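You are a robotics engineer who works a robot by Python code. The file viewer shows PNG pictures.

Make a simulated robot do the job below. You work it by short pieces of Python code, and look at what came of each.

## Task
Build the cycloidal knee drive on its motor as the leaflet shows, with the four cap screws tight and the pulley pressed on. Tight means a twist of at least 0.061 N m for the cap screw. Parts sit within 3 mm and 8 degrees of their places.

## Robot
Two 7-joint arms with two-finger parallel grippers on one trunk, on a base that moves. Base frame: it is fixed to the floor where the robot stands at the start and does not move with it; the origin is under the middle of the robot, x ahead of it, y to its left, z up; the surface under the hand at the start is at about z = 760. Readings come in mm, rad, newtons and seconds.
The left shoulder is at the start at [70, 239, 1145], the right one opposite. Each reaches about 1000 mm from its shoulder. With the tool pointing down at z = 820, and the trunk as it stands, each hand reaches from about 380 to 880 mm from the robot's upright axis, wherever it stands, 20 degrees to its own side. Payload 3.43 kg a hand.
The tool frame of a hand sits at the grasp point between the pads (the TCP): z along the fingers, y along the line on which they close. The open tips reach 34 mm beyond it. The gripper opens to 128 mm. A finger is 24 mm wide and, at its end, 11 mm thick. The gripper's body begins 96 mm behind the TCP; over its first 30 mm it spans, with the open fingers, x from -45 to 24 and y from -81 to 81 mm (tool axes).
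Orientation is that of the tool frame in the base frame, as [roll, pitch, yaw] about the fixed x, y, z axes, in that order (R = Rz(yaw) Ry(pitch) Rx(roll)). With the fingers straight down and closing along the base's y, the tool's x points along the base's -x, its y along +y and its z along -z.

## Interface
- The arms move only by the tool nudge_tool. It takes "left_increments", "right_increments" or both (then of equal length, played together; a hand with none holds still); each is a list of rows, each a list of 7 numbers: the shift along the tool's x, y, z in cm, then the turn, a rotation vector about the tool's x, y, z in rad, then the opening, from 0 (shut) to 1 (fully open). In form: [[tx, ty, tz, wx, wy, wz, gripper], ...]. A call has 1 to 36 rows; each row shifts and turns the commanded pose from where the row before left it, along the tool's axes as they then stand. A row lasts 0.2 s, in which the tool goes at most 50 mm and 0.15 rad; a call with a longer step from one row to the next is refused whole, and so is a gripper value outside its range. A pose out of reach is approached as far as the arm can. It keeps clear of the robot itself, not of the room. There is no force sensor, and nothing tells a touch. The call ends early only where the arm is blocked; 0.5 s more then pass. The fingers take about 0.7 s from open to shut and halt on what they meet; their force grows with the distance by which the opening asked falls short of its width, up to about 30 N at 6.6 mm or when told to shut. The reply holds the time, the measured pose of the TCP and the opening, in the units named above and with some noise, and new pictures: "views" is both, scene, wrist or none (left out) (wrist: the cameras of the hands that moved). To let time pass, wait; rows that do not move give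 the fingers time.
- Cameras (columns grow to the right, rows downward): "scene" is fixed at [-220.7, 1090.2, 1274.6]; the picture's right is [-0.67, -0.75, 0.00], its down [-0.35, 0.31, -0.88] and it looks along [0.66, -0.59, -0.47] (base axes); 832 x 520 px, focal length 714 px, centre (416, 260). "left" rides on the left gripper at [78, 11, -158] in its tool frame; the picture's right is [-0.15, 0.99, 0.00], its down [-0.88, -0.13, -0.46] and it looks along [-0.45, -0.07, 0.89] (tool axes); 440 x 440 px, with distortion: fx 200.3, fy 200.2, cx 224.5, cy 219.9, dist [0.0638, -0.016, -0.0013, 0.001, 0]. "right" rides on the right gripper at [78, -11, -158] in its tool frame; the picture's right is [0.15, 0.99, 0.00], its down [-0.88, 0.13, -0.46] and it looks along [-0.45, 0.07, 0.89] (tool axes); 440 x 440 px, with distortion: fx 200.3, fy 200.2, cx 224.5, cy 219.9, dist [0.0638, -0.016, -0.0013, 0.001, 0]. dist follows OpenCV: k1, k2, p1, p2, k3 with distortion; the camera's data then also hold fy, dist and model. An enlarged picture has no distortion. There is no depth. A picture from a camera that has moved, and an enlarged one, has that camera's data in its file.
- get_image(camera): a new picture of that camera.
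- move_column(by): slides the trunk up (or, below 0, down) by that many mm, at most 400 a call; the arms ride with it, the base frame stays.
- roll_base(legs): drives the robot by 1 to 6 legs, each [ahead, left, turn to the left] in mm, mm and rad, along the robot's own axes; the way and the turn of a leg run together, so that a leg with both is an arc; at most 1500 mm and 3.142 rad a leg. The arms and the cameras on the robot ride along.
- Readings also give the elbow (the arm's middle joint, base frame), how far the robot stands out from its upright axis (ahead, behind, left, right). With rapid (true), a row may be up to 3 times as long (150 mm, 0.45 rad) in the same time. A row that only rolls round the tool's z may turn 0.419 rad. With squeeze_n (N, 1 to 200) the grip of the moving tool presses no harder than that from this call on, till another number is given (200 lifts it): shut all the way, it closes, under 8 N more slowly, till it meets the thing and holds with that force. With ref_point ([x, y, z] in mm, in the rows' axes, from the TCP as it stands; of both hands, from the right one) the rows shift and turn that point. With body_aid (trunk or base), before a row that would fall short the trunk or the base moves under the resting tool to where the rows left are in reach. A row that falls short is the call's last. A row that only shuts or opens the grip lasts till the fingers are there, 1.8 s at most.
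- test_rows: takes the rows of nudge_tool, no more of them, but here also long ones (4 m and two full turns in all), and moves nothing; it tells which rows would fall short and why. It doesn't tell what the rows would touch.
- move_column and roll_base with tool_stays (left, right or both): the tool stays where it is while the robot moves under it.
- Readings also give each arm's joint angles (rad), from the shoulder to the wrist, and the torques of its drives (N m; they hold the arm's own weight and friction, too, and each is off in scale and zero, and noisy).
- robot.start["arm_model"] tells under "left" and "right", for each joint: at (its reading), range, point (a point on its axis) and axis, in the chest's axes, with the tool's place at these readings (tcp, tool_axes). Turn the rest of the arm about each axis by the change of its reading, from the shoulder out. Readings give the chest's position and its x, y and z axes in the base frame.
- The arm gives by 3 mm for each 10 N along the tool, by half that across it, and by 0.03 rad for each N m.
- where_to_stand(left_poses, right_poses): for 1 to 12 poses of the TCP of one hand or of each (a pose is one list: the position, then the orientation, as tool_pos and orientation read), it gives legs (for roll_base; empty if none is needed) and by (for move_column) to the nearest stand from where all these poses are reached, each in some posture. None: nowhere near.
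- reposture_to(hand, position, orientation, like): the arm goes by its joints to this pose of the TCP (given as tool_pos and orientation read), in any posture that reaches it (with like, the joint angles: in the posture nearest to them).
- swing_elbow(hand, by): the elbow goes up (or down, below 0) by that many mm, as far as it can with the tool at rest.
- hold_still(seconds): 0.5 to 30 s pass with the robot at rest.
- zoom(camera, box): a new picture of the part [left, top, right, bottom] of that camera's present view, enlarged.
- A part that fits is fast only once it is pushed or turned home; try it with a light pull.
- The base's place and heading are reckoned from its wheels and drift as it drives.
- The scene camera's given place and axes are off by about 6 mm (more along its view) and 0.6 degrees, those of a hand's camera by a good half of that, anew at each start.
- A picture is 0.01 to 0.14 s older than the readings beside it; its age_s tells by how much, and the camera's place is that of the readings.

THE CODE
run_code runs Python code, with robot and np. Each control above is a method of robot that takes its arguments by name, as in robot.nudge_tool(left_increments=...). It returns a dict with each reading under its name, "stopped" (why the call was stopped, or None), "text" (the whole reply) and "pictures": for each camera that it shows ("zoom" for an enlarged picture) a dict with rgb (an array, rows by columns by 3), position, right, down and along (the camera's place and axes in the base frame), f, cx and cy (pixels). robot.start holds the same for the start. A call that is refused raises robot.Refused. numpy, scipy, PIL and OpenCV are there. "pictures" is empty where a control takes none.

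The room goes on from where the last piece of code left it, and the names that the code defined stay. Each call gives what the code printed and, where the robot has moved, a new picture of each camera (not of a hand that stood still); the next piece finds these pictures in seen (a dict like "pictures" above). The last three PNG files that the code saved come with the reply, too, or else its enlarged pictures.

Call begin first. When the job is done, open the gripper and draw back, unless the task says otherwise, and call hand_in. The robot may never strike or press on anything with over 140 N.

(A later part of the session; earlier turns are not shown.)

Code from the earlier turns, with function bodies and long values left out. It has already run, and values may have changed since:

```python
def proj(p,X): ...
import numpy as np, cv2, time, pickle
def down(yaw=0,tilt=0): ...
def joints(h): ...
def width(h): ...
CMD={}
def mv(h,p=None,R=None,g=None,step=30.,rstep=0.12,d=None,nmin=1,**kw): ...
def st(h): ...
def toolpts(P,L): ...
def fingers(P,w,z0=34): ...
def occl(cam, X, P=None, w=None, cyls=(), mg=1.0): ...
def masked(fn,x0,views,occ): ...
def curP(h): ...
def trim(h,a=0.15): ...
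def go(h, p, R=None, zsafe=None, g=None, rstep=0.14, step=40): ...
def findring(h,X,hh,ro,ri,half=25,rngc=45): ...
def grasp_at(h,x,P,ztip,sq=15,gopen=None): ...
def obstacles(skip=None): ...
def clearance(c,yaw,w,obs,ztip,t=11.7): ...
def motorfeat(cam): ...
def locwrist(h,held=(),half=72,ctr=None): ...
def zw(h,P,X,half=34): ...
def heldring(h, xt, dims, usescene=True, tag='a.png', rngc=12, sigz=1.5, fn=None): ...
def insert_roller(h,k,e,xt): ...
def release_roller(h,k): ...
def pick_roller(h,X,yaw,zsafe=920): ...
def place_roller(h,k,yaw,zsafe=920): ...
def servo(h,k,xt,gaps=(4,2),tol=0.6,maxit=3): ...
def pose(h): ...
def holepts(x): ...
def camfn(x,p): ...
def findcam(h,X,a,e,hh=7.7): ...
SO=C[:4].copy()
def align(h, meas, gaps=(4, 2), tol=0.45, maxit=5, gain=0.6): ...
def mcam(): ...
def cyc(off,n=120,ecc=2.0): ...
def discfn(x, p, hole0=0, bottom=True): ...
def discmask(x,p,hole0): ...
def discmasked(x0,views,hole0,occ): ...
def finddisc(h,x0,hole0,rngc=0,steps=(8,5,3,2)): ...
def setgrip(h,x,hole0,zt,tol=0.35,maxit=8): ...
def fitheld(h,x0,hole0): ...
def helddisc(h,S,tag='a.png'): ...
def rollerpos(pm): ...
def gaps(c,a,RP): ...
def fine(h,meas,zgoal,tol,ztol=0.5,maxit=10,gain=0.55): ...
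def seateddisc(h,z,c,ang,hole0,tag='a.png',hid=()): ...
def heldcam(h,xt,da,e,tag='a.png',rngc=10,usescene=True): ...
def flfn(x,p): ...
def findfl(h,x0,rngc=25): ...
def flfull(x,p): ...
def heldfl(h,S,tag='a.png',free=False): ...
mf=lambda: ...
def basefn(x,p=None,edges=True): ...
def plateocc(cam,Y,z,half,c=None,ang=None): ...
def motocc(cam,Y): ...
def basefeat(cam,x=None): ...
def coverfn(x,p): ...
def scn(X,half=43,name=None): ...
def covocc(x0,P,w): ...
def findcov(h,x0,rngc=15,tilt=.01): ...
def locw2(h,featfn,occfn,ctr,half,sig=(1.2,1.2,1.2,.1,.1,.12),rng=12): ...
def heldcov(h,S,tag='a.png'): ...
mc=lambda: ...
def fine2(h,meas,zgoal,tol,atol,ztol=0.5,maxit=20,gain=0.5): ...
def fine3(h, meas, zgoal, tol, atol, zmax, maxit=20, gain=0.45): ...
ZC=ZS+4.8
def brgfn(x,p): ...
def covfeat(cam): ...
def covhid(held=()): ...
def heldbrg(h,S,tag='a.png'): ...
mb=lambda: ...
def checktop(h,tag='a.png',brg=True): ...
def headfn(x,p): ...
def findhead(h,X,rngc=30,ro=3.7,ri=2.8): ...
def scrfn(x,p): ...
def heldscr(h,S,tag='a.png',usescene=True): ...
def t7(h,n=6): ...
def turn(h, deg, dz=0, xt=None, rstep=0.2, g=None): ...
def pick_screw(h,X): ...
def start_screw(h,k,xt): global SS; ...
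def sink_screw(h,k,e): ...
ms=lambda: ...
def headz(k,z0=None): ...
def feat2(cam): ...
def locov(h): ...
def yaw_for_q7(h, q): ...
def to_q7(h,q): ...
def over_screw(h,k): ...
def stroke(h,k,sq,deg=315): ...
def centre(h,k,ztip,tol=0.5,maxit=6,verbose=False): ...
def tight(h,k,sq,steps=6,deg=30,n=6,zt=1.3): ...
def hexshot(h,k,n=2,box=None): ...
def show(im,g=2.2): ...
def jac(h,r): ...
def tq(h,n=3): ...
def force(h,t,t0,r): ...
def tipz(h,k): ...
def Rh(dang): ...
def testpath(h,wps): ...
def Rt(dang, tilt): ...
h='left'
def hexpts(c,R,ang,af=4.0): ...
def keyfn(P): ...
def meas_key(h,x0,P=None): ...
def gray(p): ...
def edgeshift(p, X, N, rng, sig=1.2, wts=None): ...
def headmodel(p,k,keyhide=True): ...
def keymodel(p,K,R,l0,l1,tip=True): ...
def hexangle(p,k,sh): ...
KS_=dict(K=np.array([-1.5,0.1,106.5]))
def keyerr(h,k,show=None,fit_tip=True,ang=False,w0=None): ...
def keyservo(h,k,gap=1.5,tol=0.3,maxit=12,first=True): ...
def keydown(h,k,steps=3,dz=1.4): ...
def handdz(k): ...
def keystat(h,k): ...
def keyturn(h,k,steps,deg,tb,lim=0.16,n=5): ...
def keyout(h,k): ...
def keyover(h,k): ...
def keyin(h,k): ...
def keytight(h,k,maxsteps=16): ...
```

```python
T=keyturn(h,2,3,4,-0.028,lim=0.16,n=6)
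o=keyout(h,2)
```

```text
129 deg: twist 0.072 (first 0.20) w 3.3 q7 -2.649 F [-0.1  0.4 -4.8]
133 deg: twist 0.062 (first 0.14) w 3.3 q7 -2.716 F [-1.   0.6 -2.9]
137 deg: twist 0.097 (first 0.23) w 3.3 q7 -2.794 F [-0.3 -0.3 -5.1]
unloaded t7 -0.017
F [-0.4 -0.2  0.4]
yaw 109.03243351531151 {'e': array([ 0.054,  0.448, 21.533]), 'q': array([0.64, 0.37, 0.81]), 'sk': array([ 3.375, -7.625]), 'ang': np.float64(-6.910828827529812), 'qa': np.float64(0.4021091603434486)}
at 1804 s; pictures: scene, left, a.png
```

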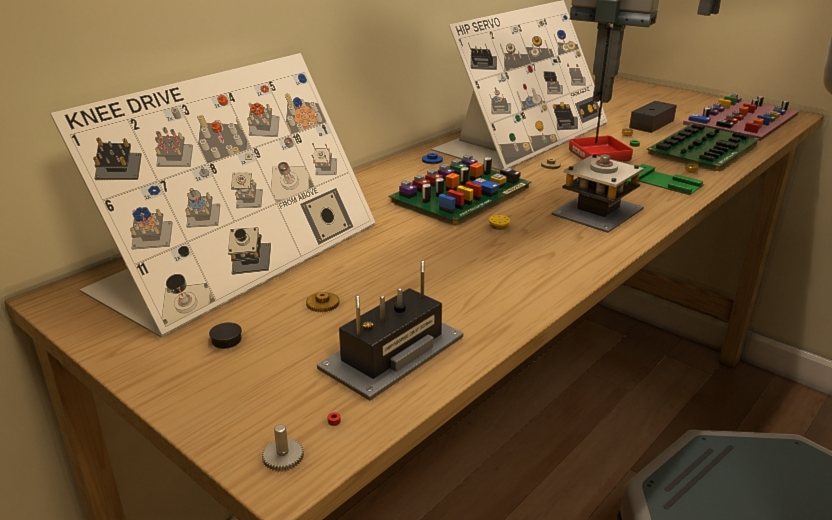

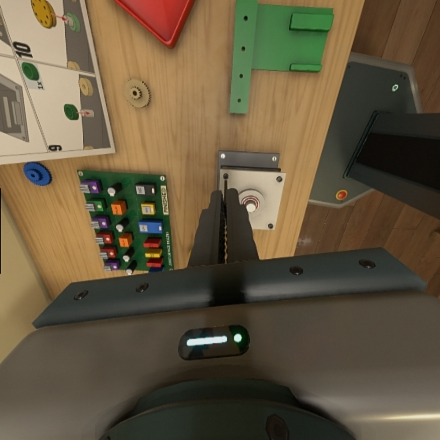

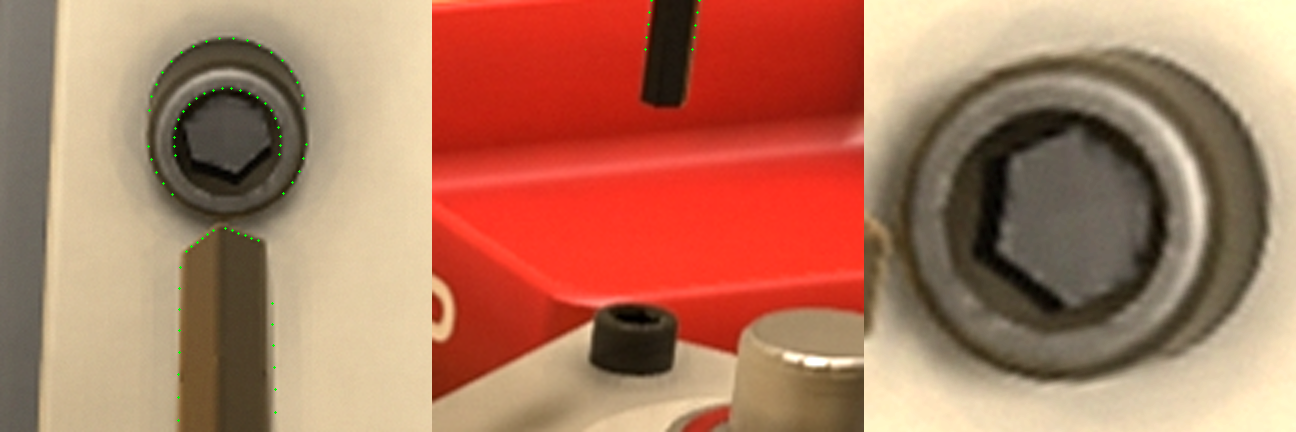

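```python
def keyover(h,k,y0=-125):
    mv(h,[CMD[h][0][0],CMD[h][0][1],995],step=12)
    to_q7(h,-0.9)
    mv(h,R=down(y0),rstep=0.14)
    Kw=down(y0)@KS_['K']
    mv(h,[SO[k][0]-Kw[0],SO[k][1]-Kw[1],995],step=20); mv(h,d=[0,0,-21],step=8)
    o=keyerr(h,k,'a.png',ang=True); print({k_:o[k_] for k_ in ('e','q','sk','ang','qa')})
    yw=(o['ang']-y0+30)%60-30+y0
    Kw2=down(yw)@KS_['K']; mv(h,d=[Kw[0]-Kw2[0]-o['e'][0],Kw[1]-Kw2[1]-o['e'][1],0],R=down(yw))
    o=keyerr(h,k,'b.png',ang=True); print(yw,{k_:o[k_] for k_ in ('e','q','sk','ang','qa')}); st(h)
    return o
o=keyover(h,0)
```

```text
!! STOP None t: 1806.8
left_tool_pos: [479.0, 56.6, 996.2]
left_orientation: [-3.14, 0.005, -1.522]
left_grip_width: 3.3
left_joint angles: [1.595, 0.447, -1.602, 2.114, 1.574, -1.545, -3.002]
left_joint torques: [19.87, -1.79, 9.29, -0.11, 0.21, -0.29, -0.08]
left_elbow: [469.3, 397.8, 1241.5]
left hand out of reach, approached as far as the arm can: row 1 (row 1: joint 7 at its end (1 is at the shoulder); sh
{'e': array([ 0.018,  2.636, 16.916]), 'q': array([0.69, 0.45, 0.96]), 'sk': array([  1.625, -17.5  ]), 'ang': np.float64(15.772203297647081), 'qa': np.float64(0.5889424686272658)}
-104.22779670235292 {'e': array([ 0.655, -1.666, 19.662]), 'q': array([0.69, 0.56, 0.84]), 'sk': array([ 2.125, -8.5  ]), 'ang': np.float64(15.598865983444966), 'qa': np.float64(0.46673292314777354)}
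left p [398.6  47.5 973.2] yaw -104.1 z [ 0.002 -0.004 -1.   ] err [-0.065  0.655 -0.8  ] [-0.203 -0.102  0.088] w 3.3 q [ 1.532  0.4   -1.595  2.321  1.511 -1.566  0.101]
at 1815 s; pictures: scene, left, a.png, b.png
```

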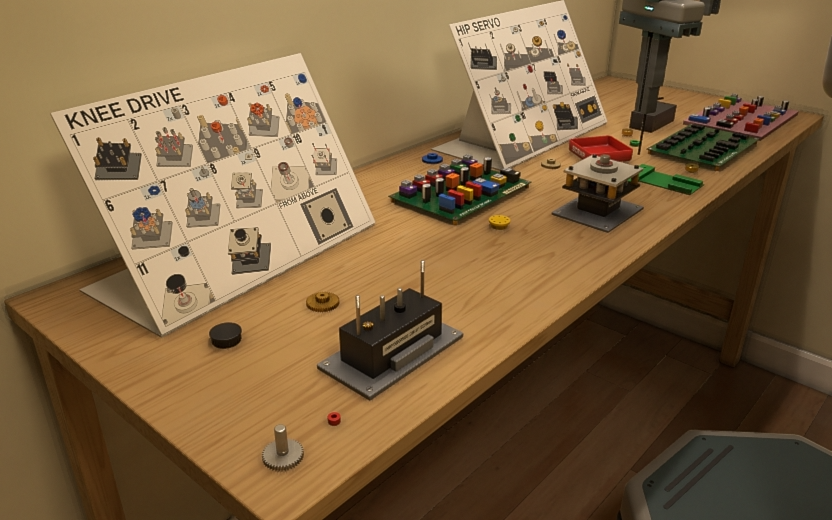

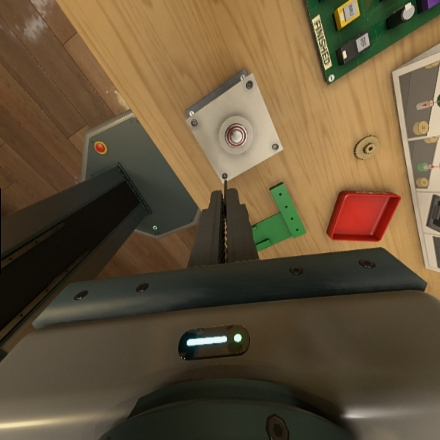

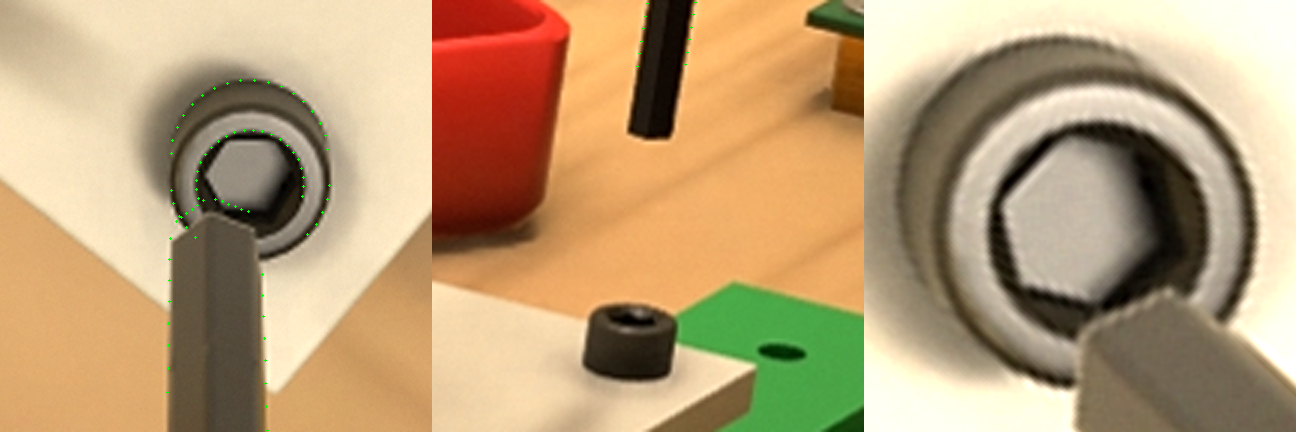

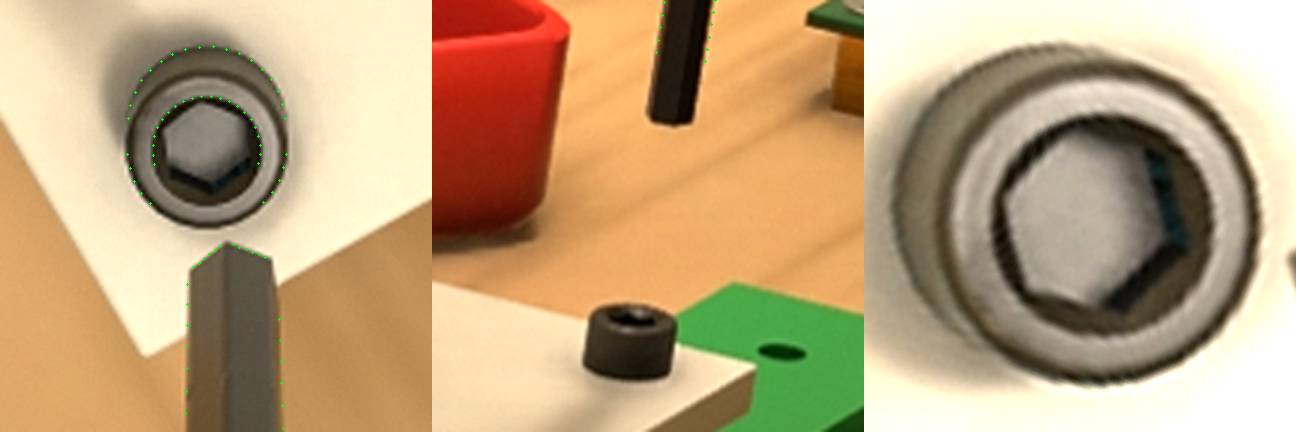

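```python
dep=keyin(h,0)
```

```text
e [ 0.608 -1.714 19.57 ] [0.7  0.51 0.85]
e [-0.308 -0.636  5.875] [0.67 0.   0.92]
e [0.424 0.286 2.016] [0.7  0.   0.91]
e [0.492 0.266 2.016] [0.7  0.   0.91]
e [0.775 0.049 1.321] [0.64 0.   0.91]
e [0.756 0.051 1.325] [0.65 0.   0.91]
e [-0.359 -0.331  1.375] [0.69 0.   0.92]
e [-0.324 -0.287  1.455] [0.69 0.   0.92]
e [-0.573  0.07   0.818] [0.63 0.   0.92]
e [0.324 0.699 1.134] [0.65 0.   0.91]
e [ 0.363 -0.615  1.731] [0.67 0.   0.92]
e [-0.058 -0.24   1.845] [0.69 0.   0.92]
F [-1.   1.3 -1.1] dz (np.float64(-1.67), 0.98)
F [-0.9  0.3 -1.6] dz (np.float64(-1.72), 0.98)
F [-1.   1.6 -0.5] dz (np.float64(-3.06), 0.9)
F [ 0.1 -0.3 -2.2] dz (np.float64(-3.34), 0.85)
F [-0.2  1.2 -4.5] dz (np.float64(-3.4), 0.83)
start [-0.058 -0.24   1.845] now [-0.268  0.399 -1.368] depth by hand -1.5550496903996645
at 1836 s; pictures: scene, left, a.png, b.png
```

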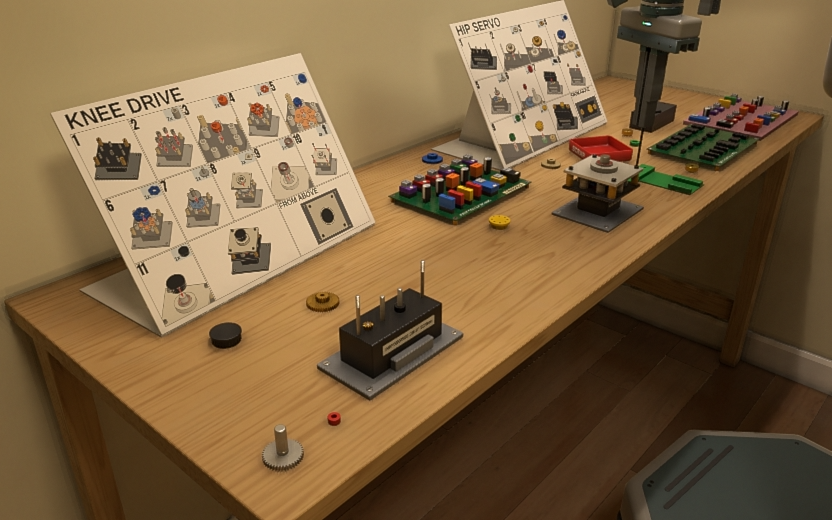

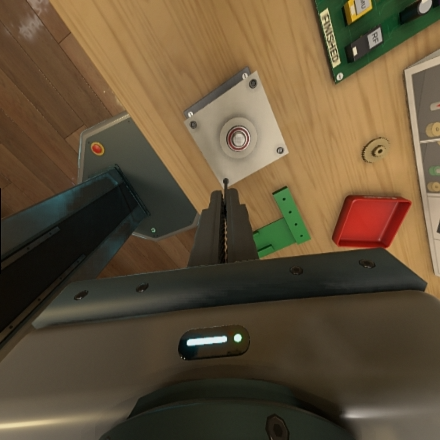

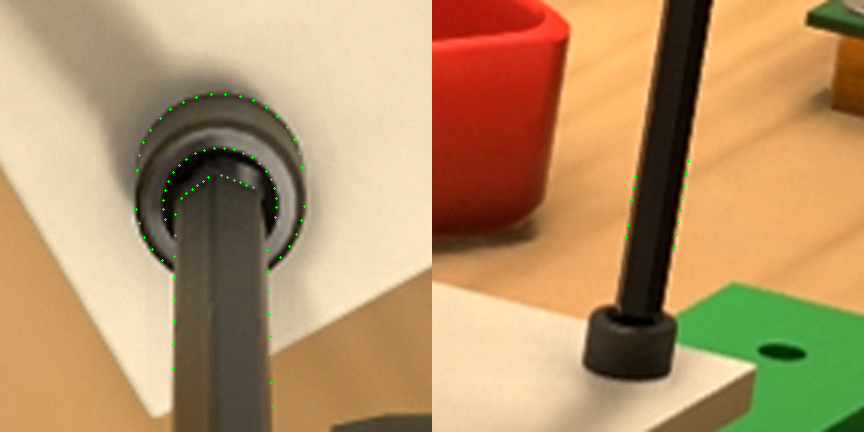

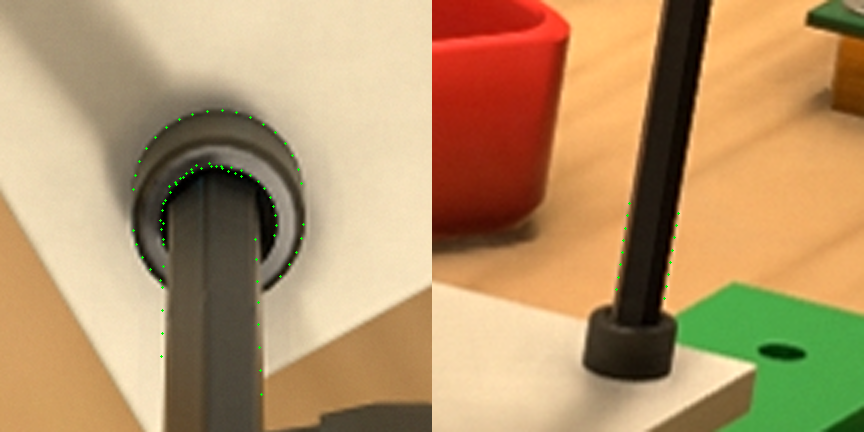

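```python
def keytight(h,k,maxsteps=22):
    tb=t7(h,14).mean(); KS_['a']=0; KS_['tb']=tb; print('base',tb); Fi=[]; Re=[]
    for i in range(maxsteps):
        if joints(h)[6]<-2.8: print('wrist end'); break
        deg=10 if (len(Fi)<2 or np.mean(Fi[-2:])<0.13) else 6
        r=turn(h,deg,xt=KS_['K'][:2]); KS_['a']+=deg; f=-(r[h+'_joint torques'][6]-tb); s=-(t7(h,5)-tb)
        Fi.append(f); Re.append(s.mean()); print(KS_['a'],'first %.2f'%f,s.round(2),'rest %.3f'%s.mean(),'w',width(h))
        if len(Fi)>2 and (np.mean(Fi[-3:])>0.2 or np.mean(Re[-2:])>0.125): break
    return Fi,Re
Fi,Re=keytight(h,0); o=keyerr(h,0,'a.png',fit_tip=False)
```

```text
base -0.02285714285714286
10 first 0.03 [ 0.04 -0.02 -0.01 -0.    0.02] rest 0.003 w 3.3
20 first 0.01 [ 0.01 -0.    0.02  0.02 -0.  ] rest 0.007 w 3.3
30 first 0.06 [-0.02  0.01  0.04 -0.02 -0.01] rest -0.003 w 3.3
40 first 0.04 [ 0.01  0.04 -0.05 -0.04 -0.02] rest -0.015 w 3.3
50 first 0.05 [-0.02  0.02  0.03 -0.    0.02] rest 0.007 w 3.3
60 first 0.02 [-0.03 -0.01 -0.02 -0.01  0.06] rest -0.005 w 3.3
70 first 0.03 [ 0.05  0.01 -0.02  0.01  0.01] rest 0.009 w 3.3
80 first 0.05 [ 0.05  0.04  0.03 -0.01  0.03] rest 0.025 w 3.3
90 first 0.12 [0.05 0.08 0.04 0.03 0.07] rest 0.051 w 3.3
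100 first 0.12 [0.08 0.04 0.03 0.04 0.07] rest 0.049 w 3.3
110 first 0.17 [0.13 0.05 0.01 0.05 0.03] rest 0.051 w 3.3
116 first 0.14 [0.08 0.06 0.06 0.05 0.02] rest 0.051 w 3.3
122 first 0.11 [ 0.08 -0.   -0.01  0.07 -0.  ] rest 0.025 w 3.3
132 first 0.19 [0.08 0.05 0.09 0.08 0.01] rest 0.059 w 3.3
138 first 0.16 [0.13 0.08 0.08 0.06 0.09] rest 0.085 w 3.3
144 first 0.19 [0.16 0.16 0.09 0.12 0.05] rest 0.113 w 3.1
150 first 0.15 [0.2  0.15 0.06 0.1  0.04] rest 0.107 w 3.1
156 first 0.23 [0.07 0.15 0.1  0.11 0.07] rest 0.097 w 3.1
162 first 0.22 [0.11 0.18 0.07 0.13 0.14] rest 0.123 w 3.1
168 first 0.28 [0.29 0.24 0.23 0.23 0.19] rest 0.233 w 3.8
at 1913 s; pictures: scene, left, a.png
```

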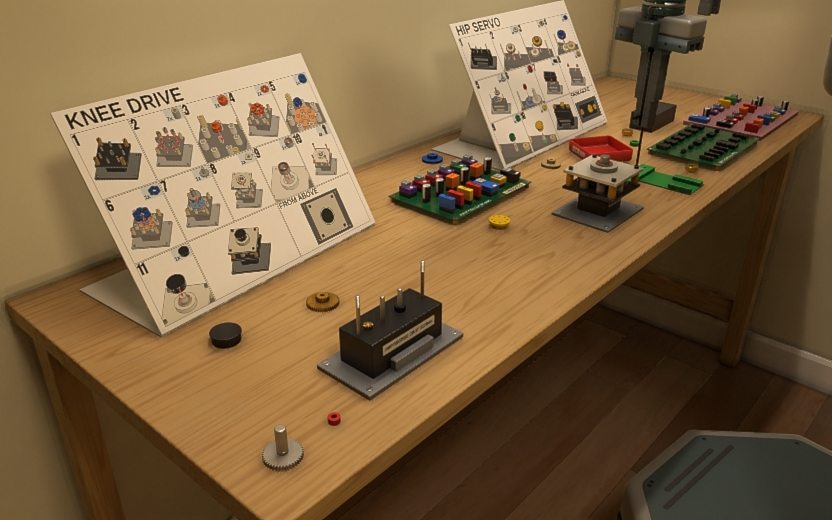

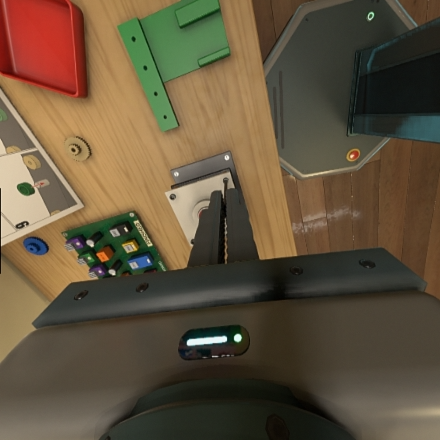

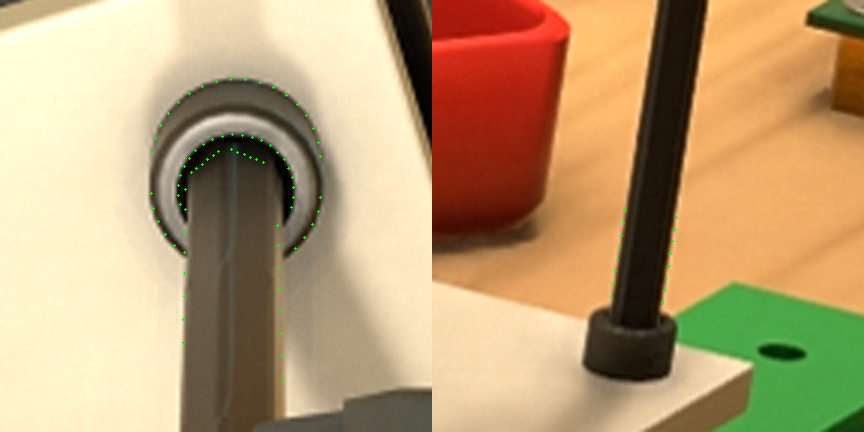

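```python
turn(h,-3,xt=KS_['K'][:2])
o=keyout(h,0); print(width(h))
def keyover(h,k,y0=-110):
    mv(h,[CMD[h][0][0],CMD[h][0][1],995],step=12)
    turn(h,-90,rstep=0.25)
    mv(h,R=down(y0),rstep=0.14)
    Kw=down(y0)@KS_['K']
    mv(h,[SO[k][0]-Kw[0],SO[k][1]-Kw[1],995],step=20); mv(h,d=[0,0,-18],step=8)
    o=keyerr(h,k,'c.png',ang=True); print({k_:o[k_] for k_ in ('e','q','sk','ang','qa')})
    yw=(o['ang']-y0+30)%60-30+y0
    Kw2=down(yw)@KS_['K']; mv(h,d=[Kw[0]-Kw2[0]-o['e'][0],Kw[1]-Kw2[1]-o['e'][1],0],R=down(yw))
    o=keyerr(h,k,'b.png',ang=True); print(yw,{k_:o[k_] for k_ in ('e','q','sk','ang','qa')}); st(h)
    return o
o=keyover(h,3,y0=-115)
```

```text
unloaded t7 -0.025
F [ 0.2  0.3 -0.3]
yaw 95.859691135144 {'e': array([-0.366,  1.186, 20.6  ]), 'q': array([0.74, 0.6 , 0.87]), 'sk': array([ -3.125, -13.125]), 'ang': np.float64(-18.447497402067953), 'qa': np.float64(0.5974439388764943)}
3.3
{'e': array([-0.885,  2.229, 21.957]), 'q': array([0.54, 0.47, 0.8 ]), 'sk': array([ -1.875, -13.375]), 'ang': np.float64(-0.8098864271543249), 'qa': np.float64(0.42155841724719306)}
-120.80988642715431 {'e': array([ 0.188,  0.359, 21.926]), 'q': array([0.53, 0.45, 0.77]), 'sk': array([ -1.25, -12.5 ]), 'ang': np.float64(0.5427136251673907), 'qa': np.float64(0.42750382114708424)}
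left p [467.5 139.1 974.8] yaw -120.9 z [ 0.002 -0.002 -1.   ] err [-1.642  2.443 -2.2  ] [-0.125 -0.098 -0.061] w 3.3 q [ 1.623  0.654 -1.693  2.229  1.545 -1.471 -0.538]
at 1930 s; pictures: scene, left, a.png, c.png, b.png
```

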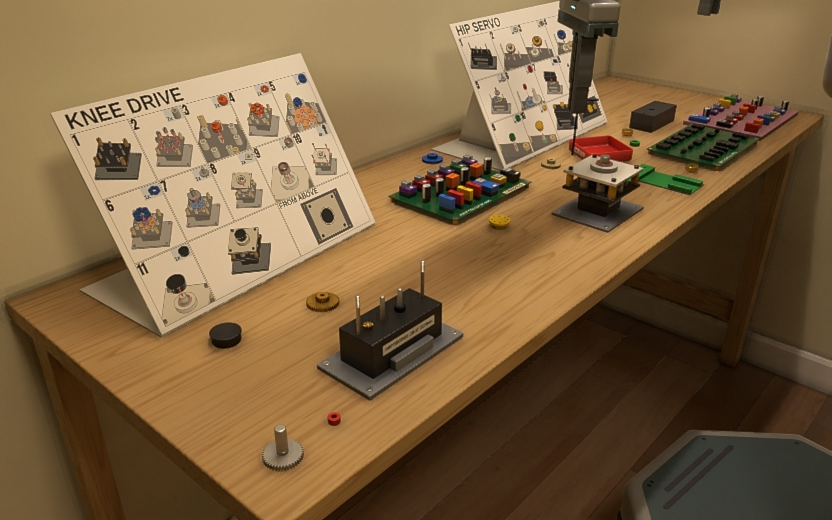

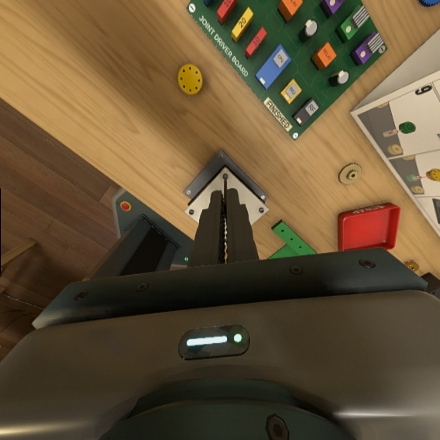

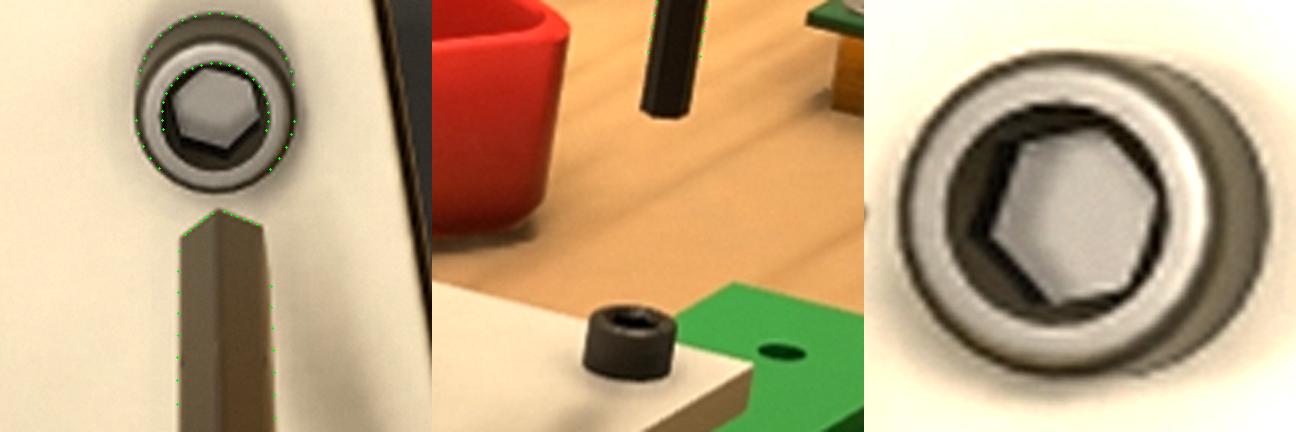

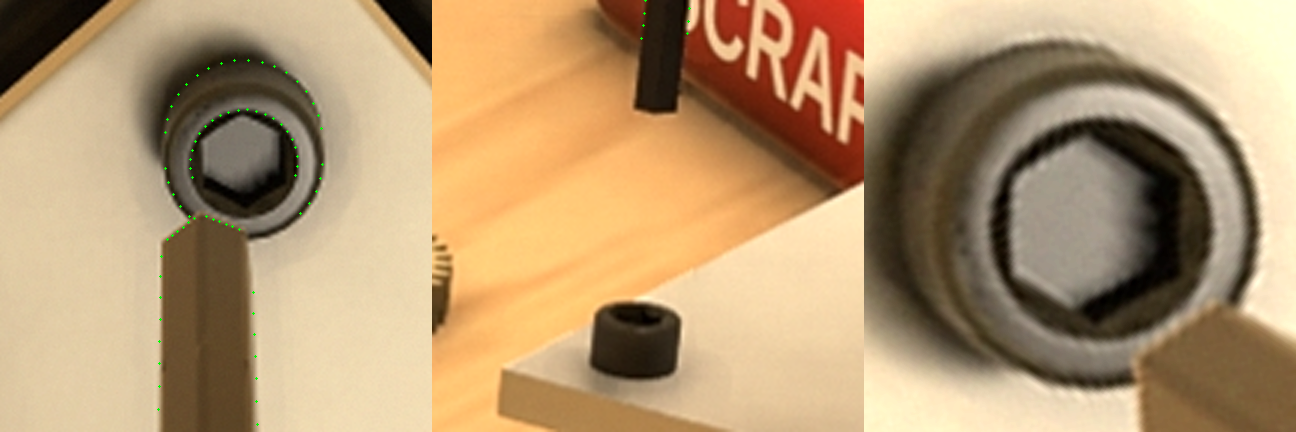

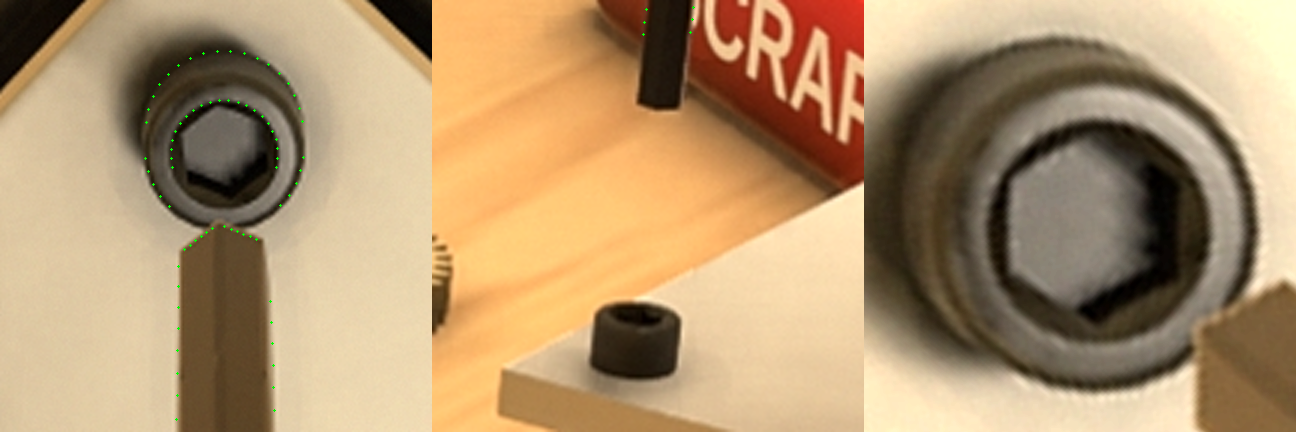

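```python
KS_['K']=np.array([-0.3,-0.15,106.5])
dep=keyin(h,3); print(KS_['sk'])
```

```text
e [ 0.283  0.383 22.506] [0.5  0.45 0.77]
e [-1.078  0.918  4.735] [0.34 0.   0.94]
e [ 0.699 -0.473  1.847] [0.36 0.   0.95]
e [ 0.736 -0.367  1.939] [0.35 0.   0.95]
e [0.272 0.385 2.018] [0.39 0.   0.95]
e [0.285 0.35  2.072] [0.39 0.   0.95]
e [0.539 0.366 1.36 ] [0.42 0.   0.95]
e [ 0.141 -0.382  1.419] [0.45 0.   0.95]
e [ 0.179 -0.327  1.513] [0.44 0.   0.95]
e [-0.301  0.482  1.662] [0.33 0.   0.95]
e [-0.308  0.375  1.649] [0.33 0.   0.95]
e [ 0.036 -1.066  1.779] [0.39 0.   0.95]
e [ 0.262 -0.983  1.5  ] [0.42 0.   0.95]
e [ 0.117 -0.749  1.643] [0.42 0.   0.95]
e [-0.591  0.204  1.823] [0.35 0.   0.95]
e [0.46  0.738 1.803] [0.35 0.   0.95]
e [0.493 0.698 1.703] [0.35 0.   0.95]
e [-0.246 -0.544  1.8  ] [0.43 0.   0.95]
not centred
[ 3.375 -0.25 ]
at 1947 s; pictures: scene, left, a.png
```

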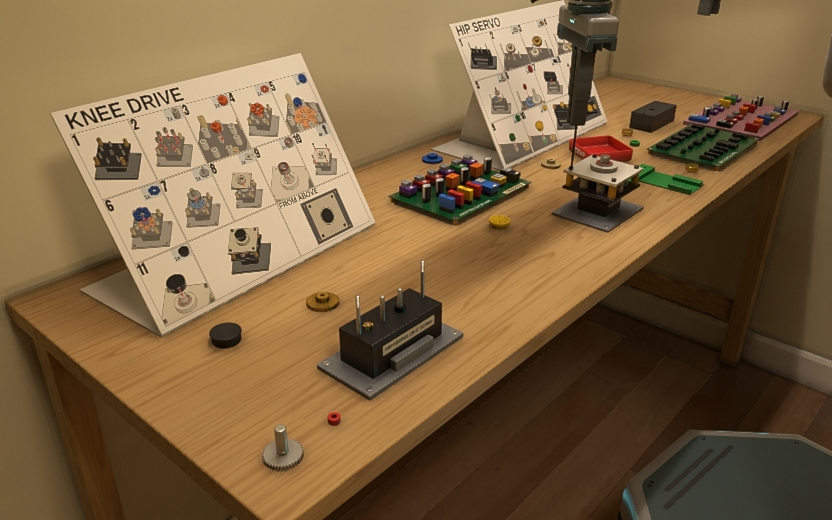

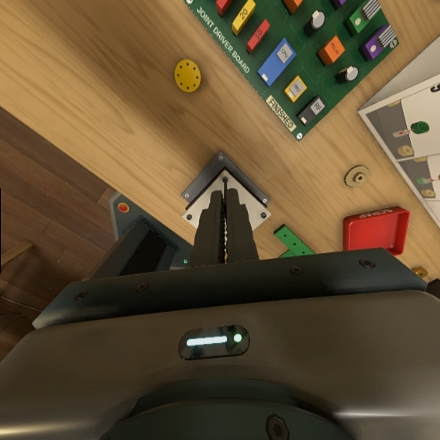

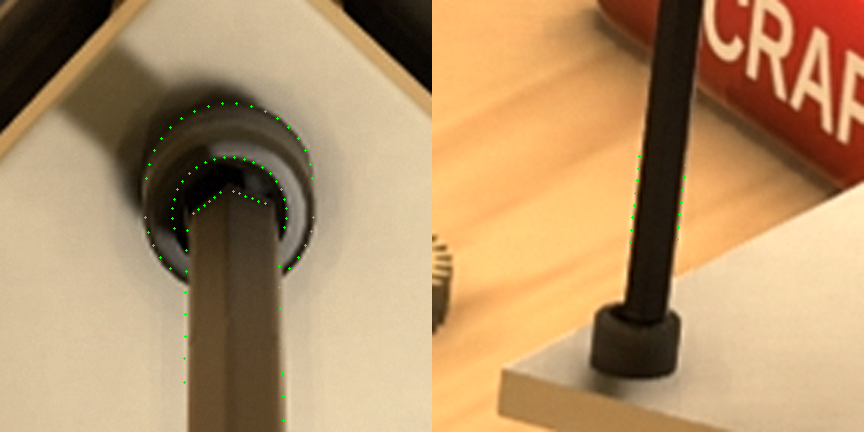

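```python
def keyservo(h,k,gap=1.3,tol=0.4,maxit=16,first=True):
    P=curP(h); far=(P[0]+P[1]@KS_['K'])[2]>ZC+5+12
    o=keyerr(h,k,'a.png',fit_tip=far); e=o['e']; print('e',e,o['q'])
    if e[2]>10:
        mv(h,d=[-e[0],-e[1],5-e[2]],step=5); o=keyerr(h,k,'a.png',fit_tip=False); e=o['e']; print('e',e,o['q'])
    for i in range(maxit):
        if o['q'][0]<0.25 or o['q'][2]<0.25: print('weak fit'); break
        if np.hypot(e[0],e[1])<tol and e[2]<gap+1.0: break
        g=0.8 if np.hypot(e[0],e[1])>1.5 else 0.3
        mv(h,d=[-e[0]*g,-e[1]*g,(gap-e[2])*(0.8 if abs(gap-e[2])>2 else 0.35)],step=3); o=keyerr(h,k,'a.png',fit_tip=False); e=o['e']; print('e',e,o['q'])
    return o
dep=keyin(h,3)
```

```text
e [-0.248 -0.534  1.767] [0.44 0.   0.95]
e [-0.722  0.233  1.925] [0.38 0.   0.96]
e [-0.376  0.246  1.147] [0.4  0.   0.96]
e [0.751 0.424 3.459] [0.32 0.   0.95]
e [ 0.079  0.074 -0.37 ] [0.5  0.   0.95]
F [ 0.3  0.2 -1.4] dz (np.float64(-1.11), 0.94)
F [ 0.6  0.  -4.5] dz (np.float64(-1.07), 0.94)
F [-0.   0.2 -6.9] dz (np.float64(-1.24), 0.92)
start [ 0.079  0.074 -0.37 ] now [ 0.077  0.201 -1.672] depth by hand -1.6096859978284692
at 1958 s; pictures: scene, left, a.png, b.png
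```

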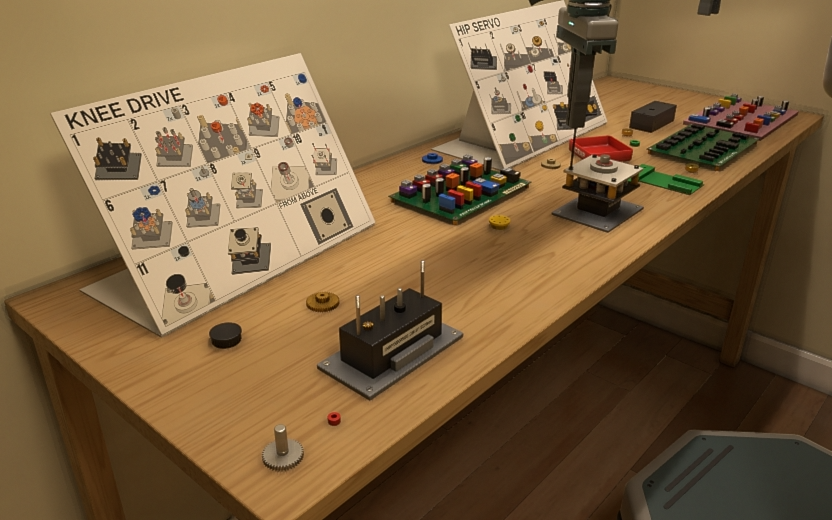

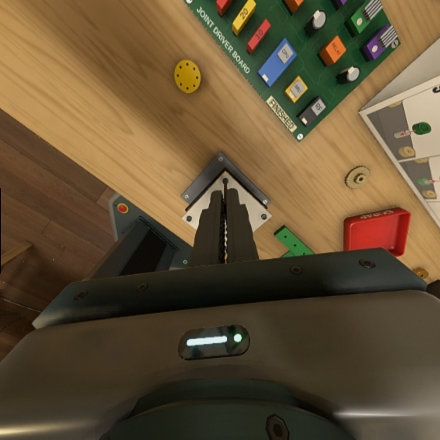

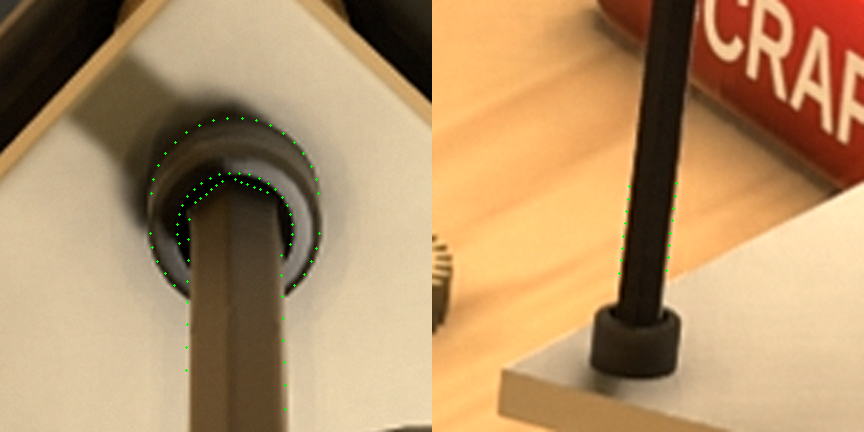

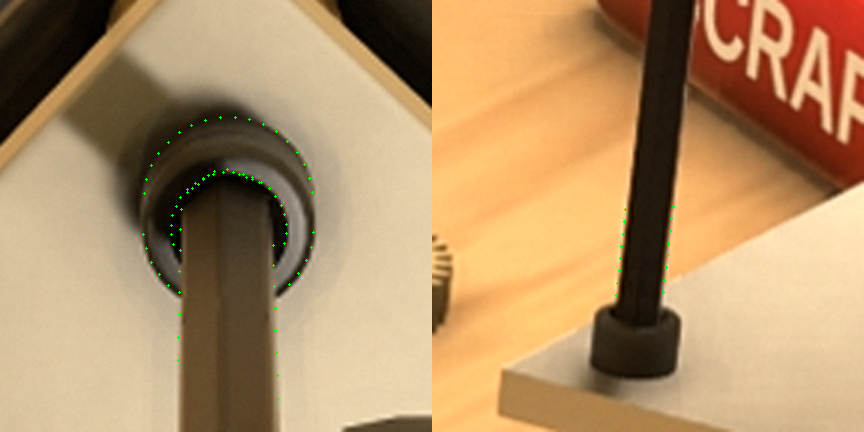

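```python
def keytight(h,k,maxsteps=26,fine=False):
    tb=t7(h,14).mean(); KS_['a']=0; KS_['tb']=tb; print('base',tb); Fi=[]; Re=[]
    for i in range(maxsteps):
        if joints(h)[6]<-2.88: print('wrist end'); break
        deg=4 if fine or (len(Fi)>1 and np.mean(Fi[-2:])>0.17) else (10 if (len(Fi)<2 or np.mean(Fi[-2:])<0.13) else 6)
        r=turn(h,deg,xt=KS_['K'][:2]); KS_['a']+=deg; f=-(r[h+'_joint torques'][6]-tb); s=-(t7(h,5)-tb)
        Fi.append(f); Re.append(s.mean()); print(KS_['a'],'first %.2f'%f,s.round(2),'rest %.3f'%s.mean(),'w',width(h))
        if Re[-1]>0.15 or width(h)>3.65: break
    return Fi,Re
Fi,Re=keytight(h,3); o=keyerr(h,3,'a.png',fit_tip=False)
```

```text
base -0.021428571428571432
10 first 0.03 [ 0.01 -0.   -0.04  0.02  0.03] rest 0.003 w 3.3
20 first 0.01 [ 0.03 -0.    0.01  0.04  0.01] rest 0.017 w 3.3
30 first 0.04 [-0.01  0.05  0.03  0.02  0.01] rest 0.019 w 3.3
40 first 0.02 [ 0.01 -0.02 -0.01 -0.    0.02] rest -0.001 w 3.3
50 first 0.04 [ 0.07  0.04  0.02  0.02 -0.  ] rest 0.029 w 3.3
60 first 0.04 [ 0.07 -0.    0.04 -0.    0.03] rest 0.027 w 3.3
70 first 0.09 [ 0.07  0.03 -0.01  0.03 -0.02] rest 0.019 w 3.3
80 first 0.14 [0.06 0.04 0.03 0.1  0.03] rest 0.051 w 3.3
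90 first 0.12 [0.09 0.08 0.05 0.09 0.06] rest 0.073 w 3.3
100 first 0.15 [0.07 0.09 0.07 0.07 0.1 ] rest 0.079 w 3.3
106 first 0.17 [0.12 0.07 0.11 0.11 0.12] rest 0.105 w 3.3
112 first 0.17 [0.17 0.12 0.08 0.08 0.09] rest 0.107 w 3.3
118 first 0.19 [0.16 0.14 0.1  0.11 0.09] rest 0.119 w 3.3
122 first 0.16 [0.13 0.13 0.14 0.1  0.06] rest 0.111 w 3.3
126 first 0.11 [0.2  0.2  0.19 0.16 0.13] rest 0.175 w 3.3
at 2016 s; pictures: scene, left, a.png
```

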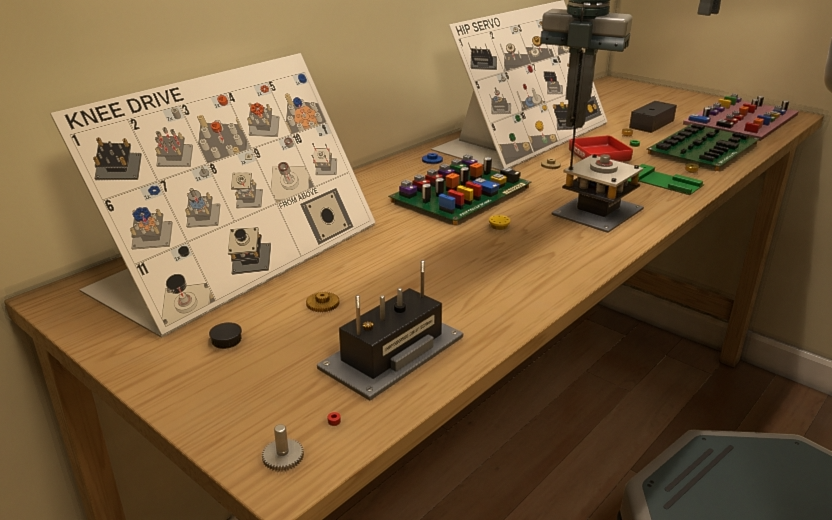

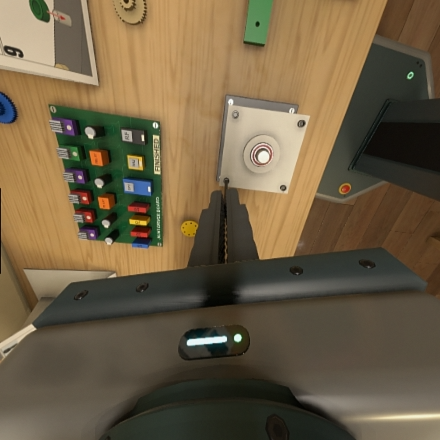

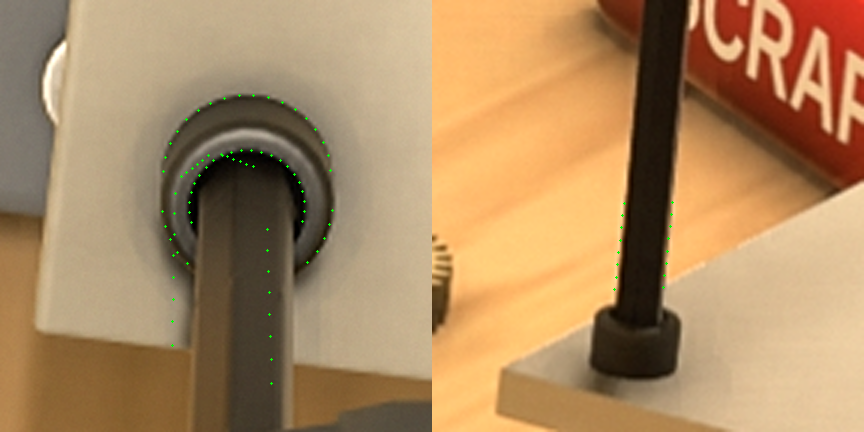

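```python
o=keyout(h,3); print(width(h))
o=keyover(h,2,y0=-130)
dep=keyin(h,2)
```

```text
unloaded t7 -0.027
F [ 0.2 -0.1 -0.5]
yaw 118.24135591844251 {'e': array([ 0.015,  2.282, 19.057]), 'q': array([0.65, 0.29, 0.75]), 'sk': array([11.375, -4.375]), 'ang': np.float64(3.948308863956484), 'qa': np.float64(0.5028861573323725)}
3.3
{'e': array([ 0.094,  2.891, 23.349]), 'q': array([0.63, 0.53, 0.84]), 'sk': array([ 6.75, -3.5 ]), 'ang': np.float64(-7.06115243942007), 'qa': np.float64(0.3869783401928371)}
-127.06115243942008 {'e': array([ 0.707, -0.289, 23.286]), 'q': array([0.66, 0.58, 0.84]), 'sk': array([ 7.375, -3.875]), 'ang': np.float64(-7.81058911165745), 'qa': np.float64(0.4099716294252147)}
left p [478.1  59.3 974.8] yaw -126.9 z [-0.001 -0.006 -1.   ] err [ 0.129  3.85  -2.2  ] [-0.318  0.054  0.117] w 3.3 q [ 1.644  0.449 -1.702  2.112  1.574 -1.449 -0.56 ]
e [ 0.668 -0.292 23.172] [0.67 0.59 0.83]
e [ 0.081 -1.023  4.937] [0.51 0.   0.82]
e [-1.172  0.021  1.909] [0.59 0.   0.85]
e [-0.151  0.545  2.154] [0.51 0.   0.85]
e [-0.175  0.532  2.06 ] [0.51 0.   0.85]
e [-0.327 -0.839  1.441] [0.63 0.   0.85]
e [-0.256 -0.873  1.589] [0.64 0.   0.85]
e [-0.274 -0.848  1.559] [0.63 0.   0.85]
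e [-0.005  0.319  1.782] [0.56 0.   0.85]
F [-0.9  1.1 -0.6] dz (np.float64(-1.9), 0.94)
F [-0.3 -0.3  0.3] dz (np.float64(-3.19), 0.92)
F [ 0.8 -0.4 -4.1] dz (np.float64(-3.22), 0.92)
F [ 1.2  0.6 -4.2] dz (np.float64(-3.18), 0.92)
F [ 0.2  0.2 -6.2] dz (np.float64(-3.36), 0.92)
start [-0.005  0.319  1.782] now [ 0.538 -0.207 -2.419] depth by hand -1.5784179207121132
at 2051 s; pictures: scene, left, c.png, a.png, b.png
```

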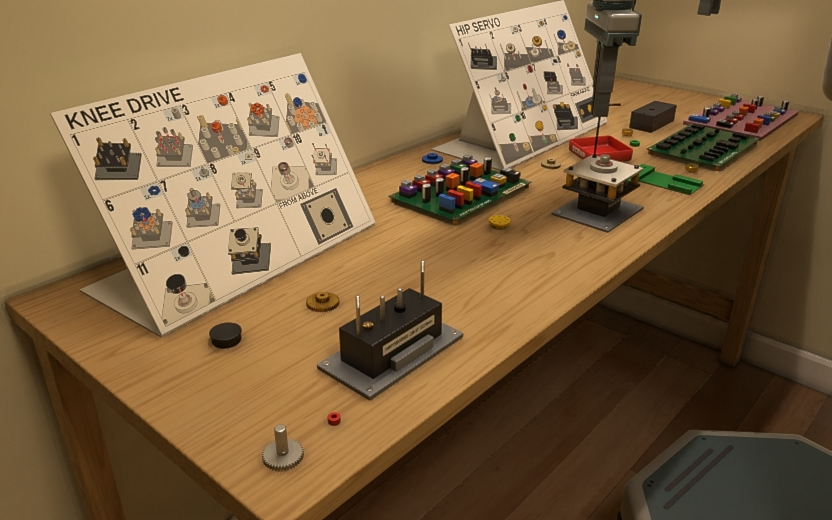

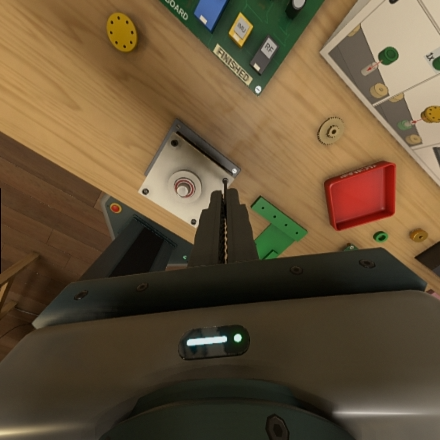

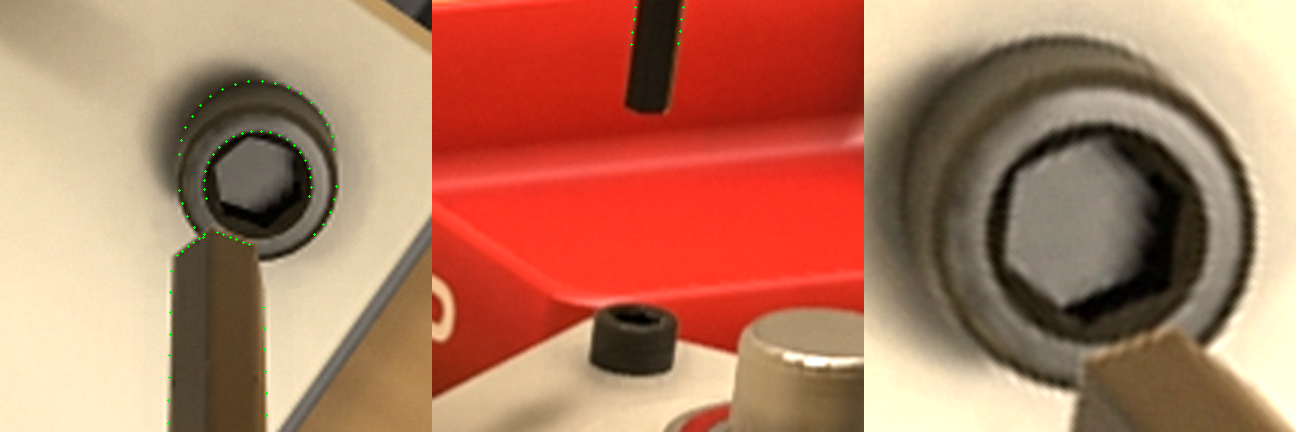

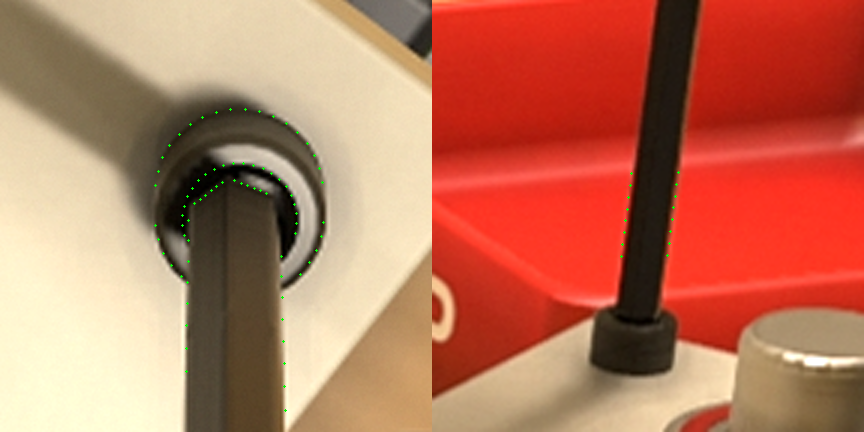

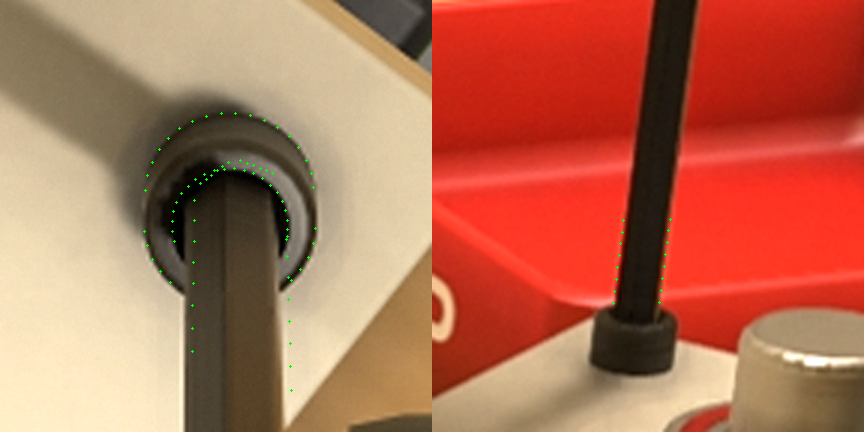

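```python
Fi,Re=keytight(h,2,maxsteps=12,fine=True); o=keyout(h,2)
```

```text
base -0.019285714285714288
4 first 0.07 [ 0.05  0.02  0.05 -0.01  0.01] rest 0.025 w 3.3
8 first 0.07 [0.08 0.05 0.05 0.04 0.04] rest 0.053 w 3.3
12 first 0.16 [0.14 0.16 0.11 0.07 0.07] rest 0.111 w 3.3
16 first 0.14 [0.15 0.07 0.13 0.06 0.05] rest 0.093 w 3.3
20 first 0.21 [0.12 0.17 0.17 0.15 0.13] rest 0.149 w 3.3
24 first 0.22 [0.19 0.15 0.2  0.14 0.17] rest 0.171 w 3.3
unloaded t7 -0.022
F [ 0.1 -0.6 -0.6]
yaw -145.92770905874733 {'e': array([ 0.658,  0.809, 21.399]), 'q': array([0.66, 0.59, 0.77]), 'sk': array([6.25 , 0.625]), 'ang': np.float64(-20.116203794148035), 'qa': np.float64(0.5168356474197688)}
at 2085 s; pictures: scene, left, a.png
```

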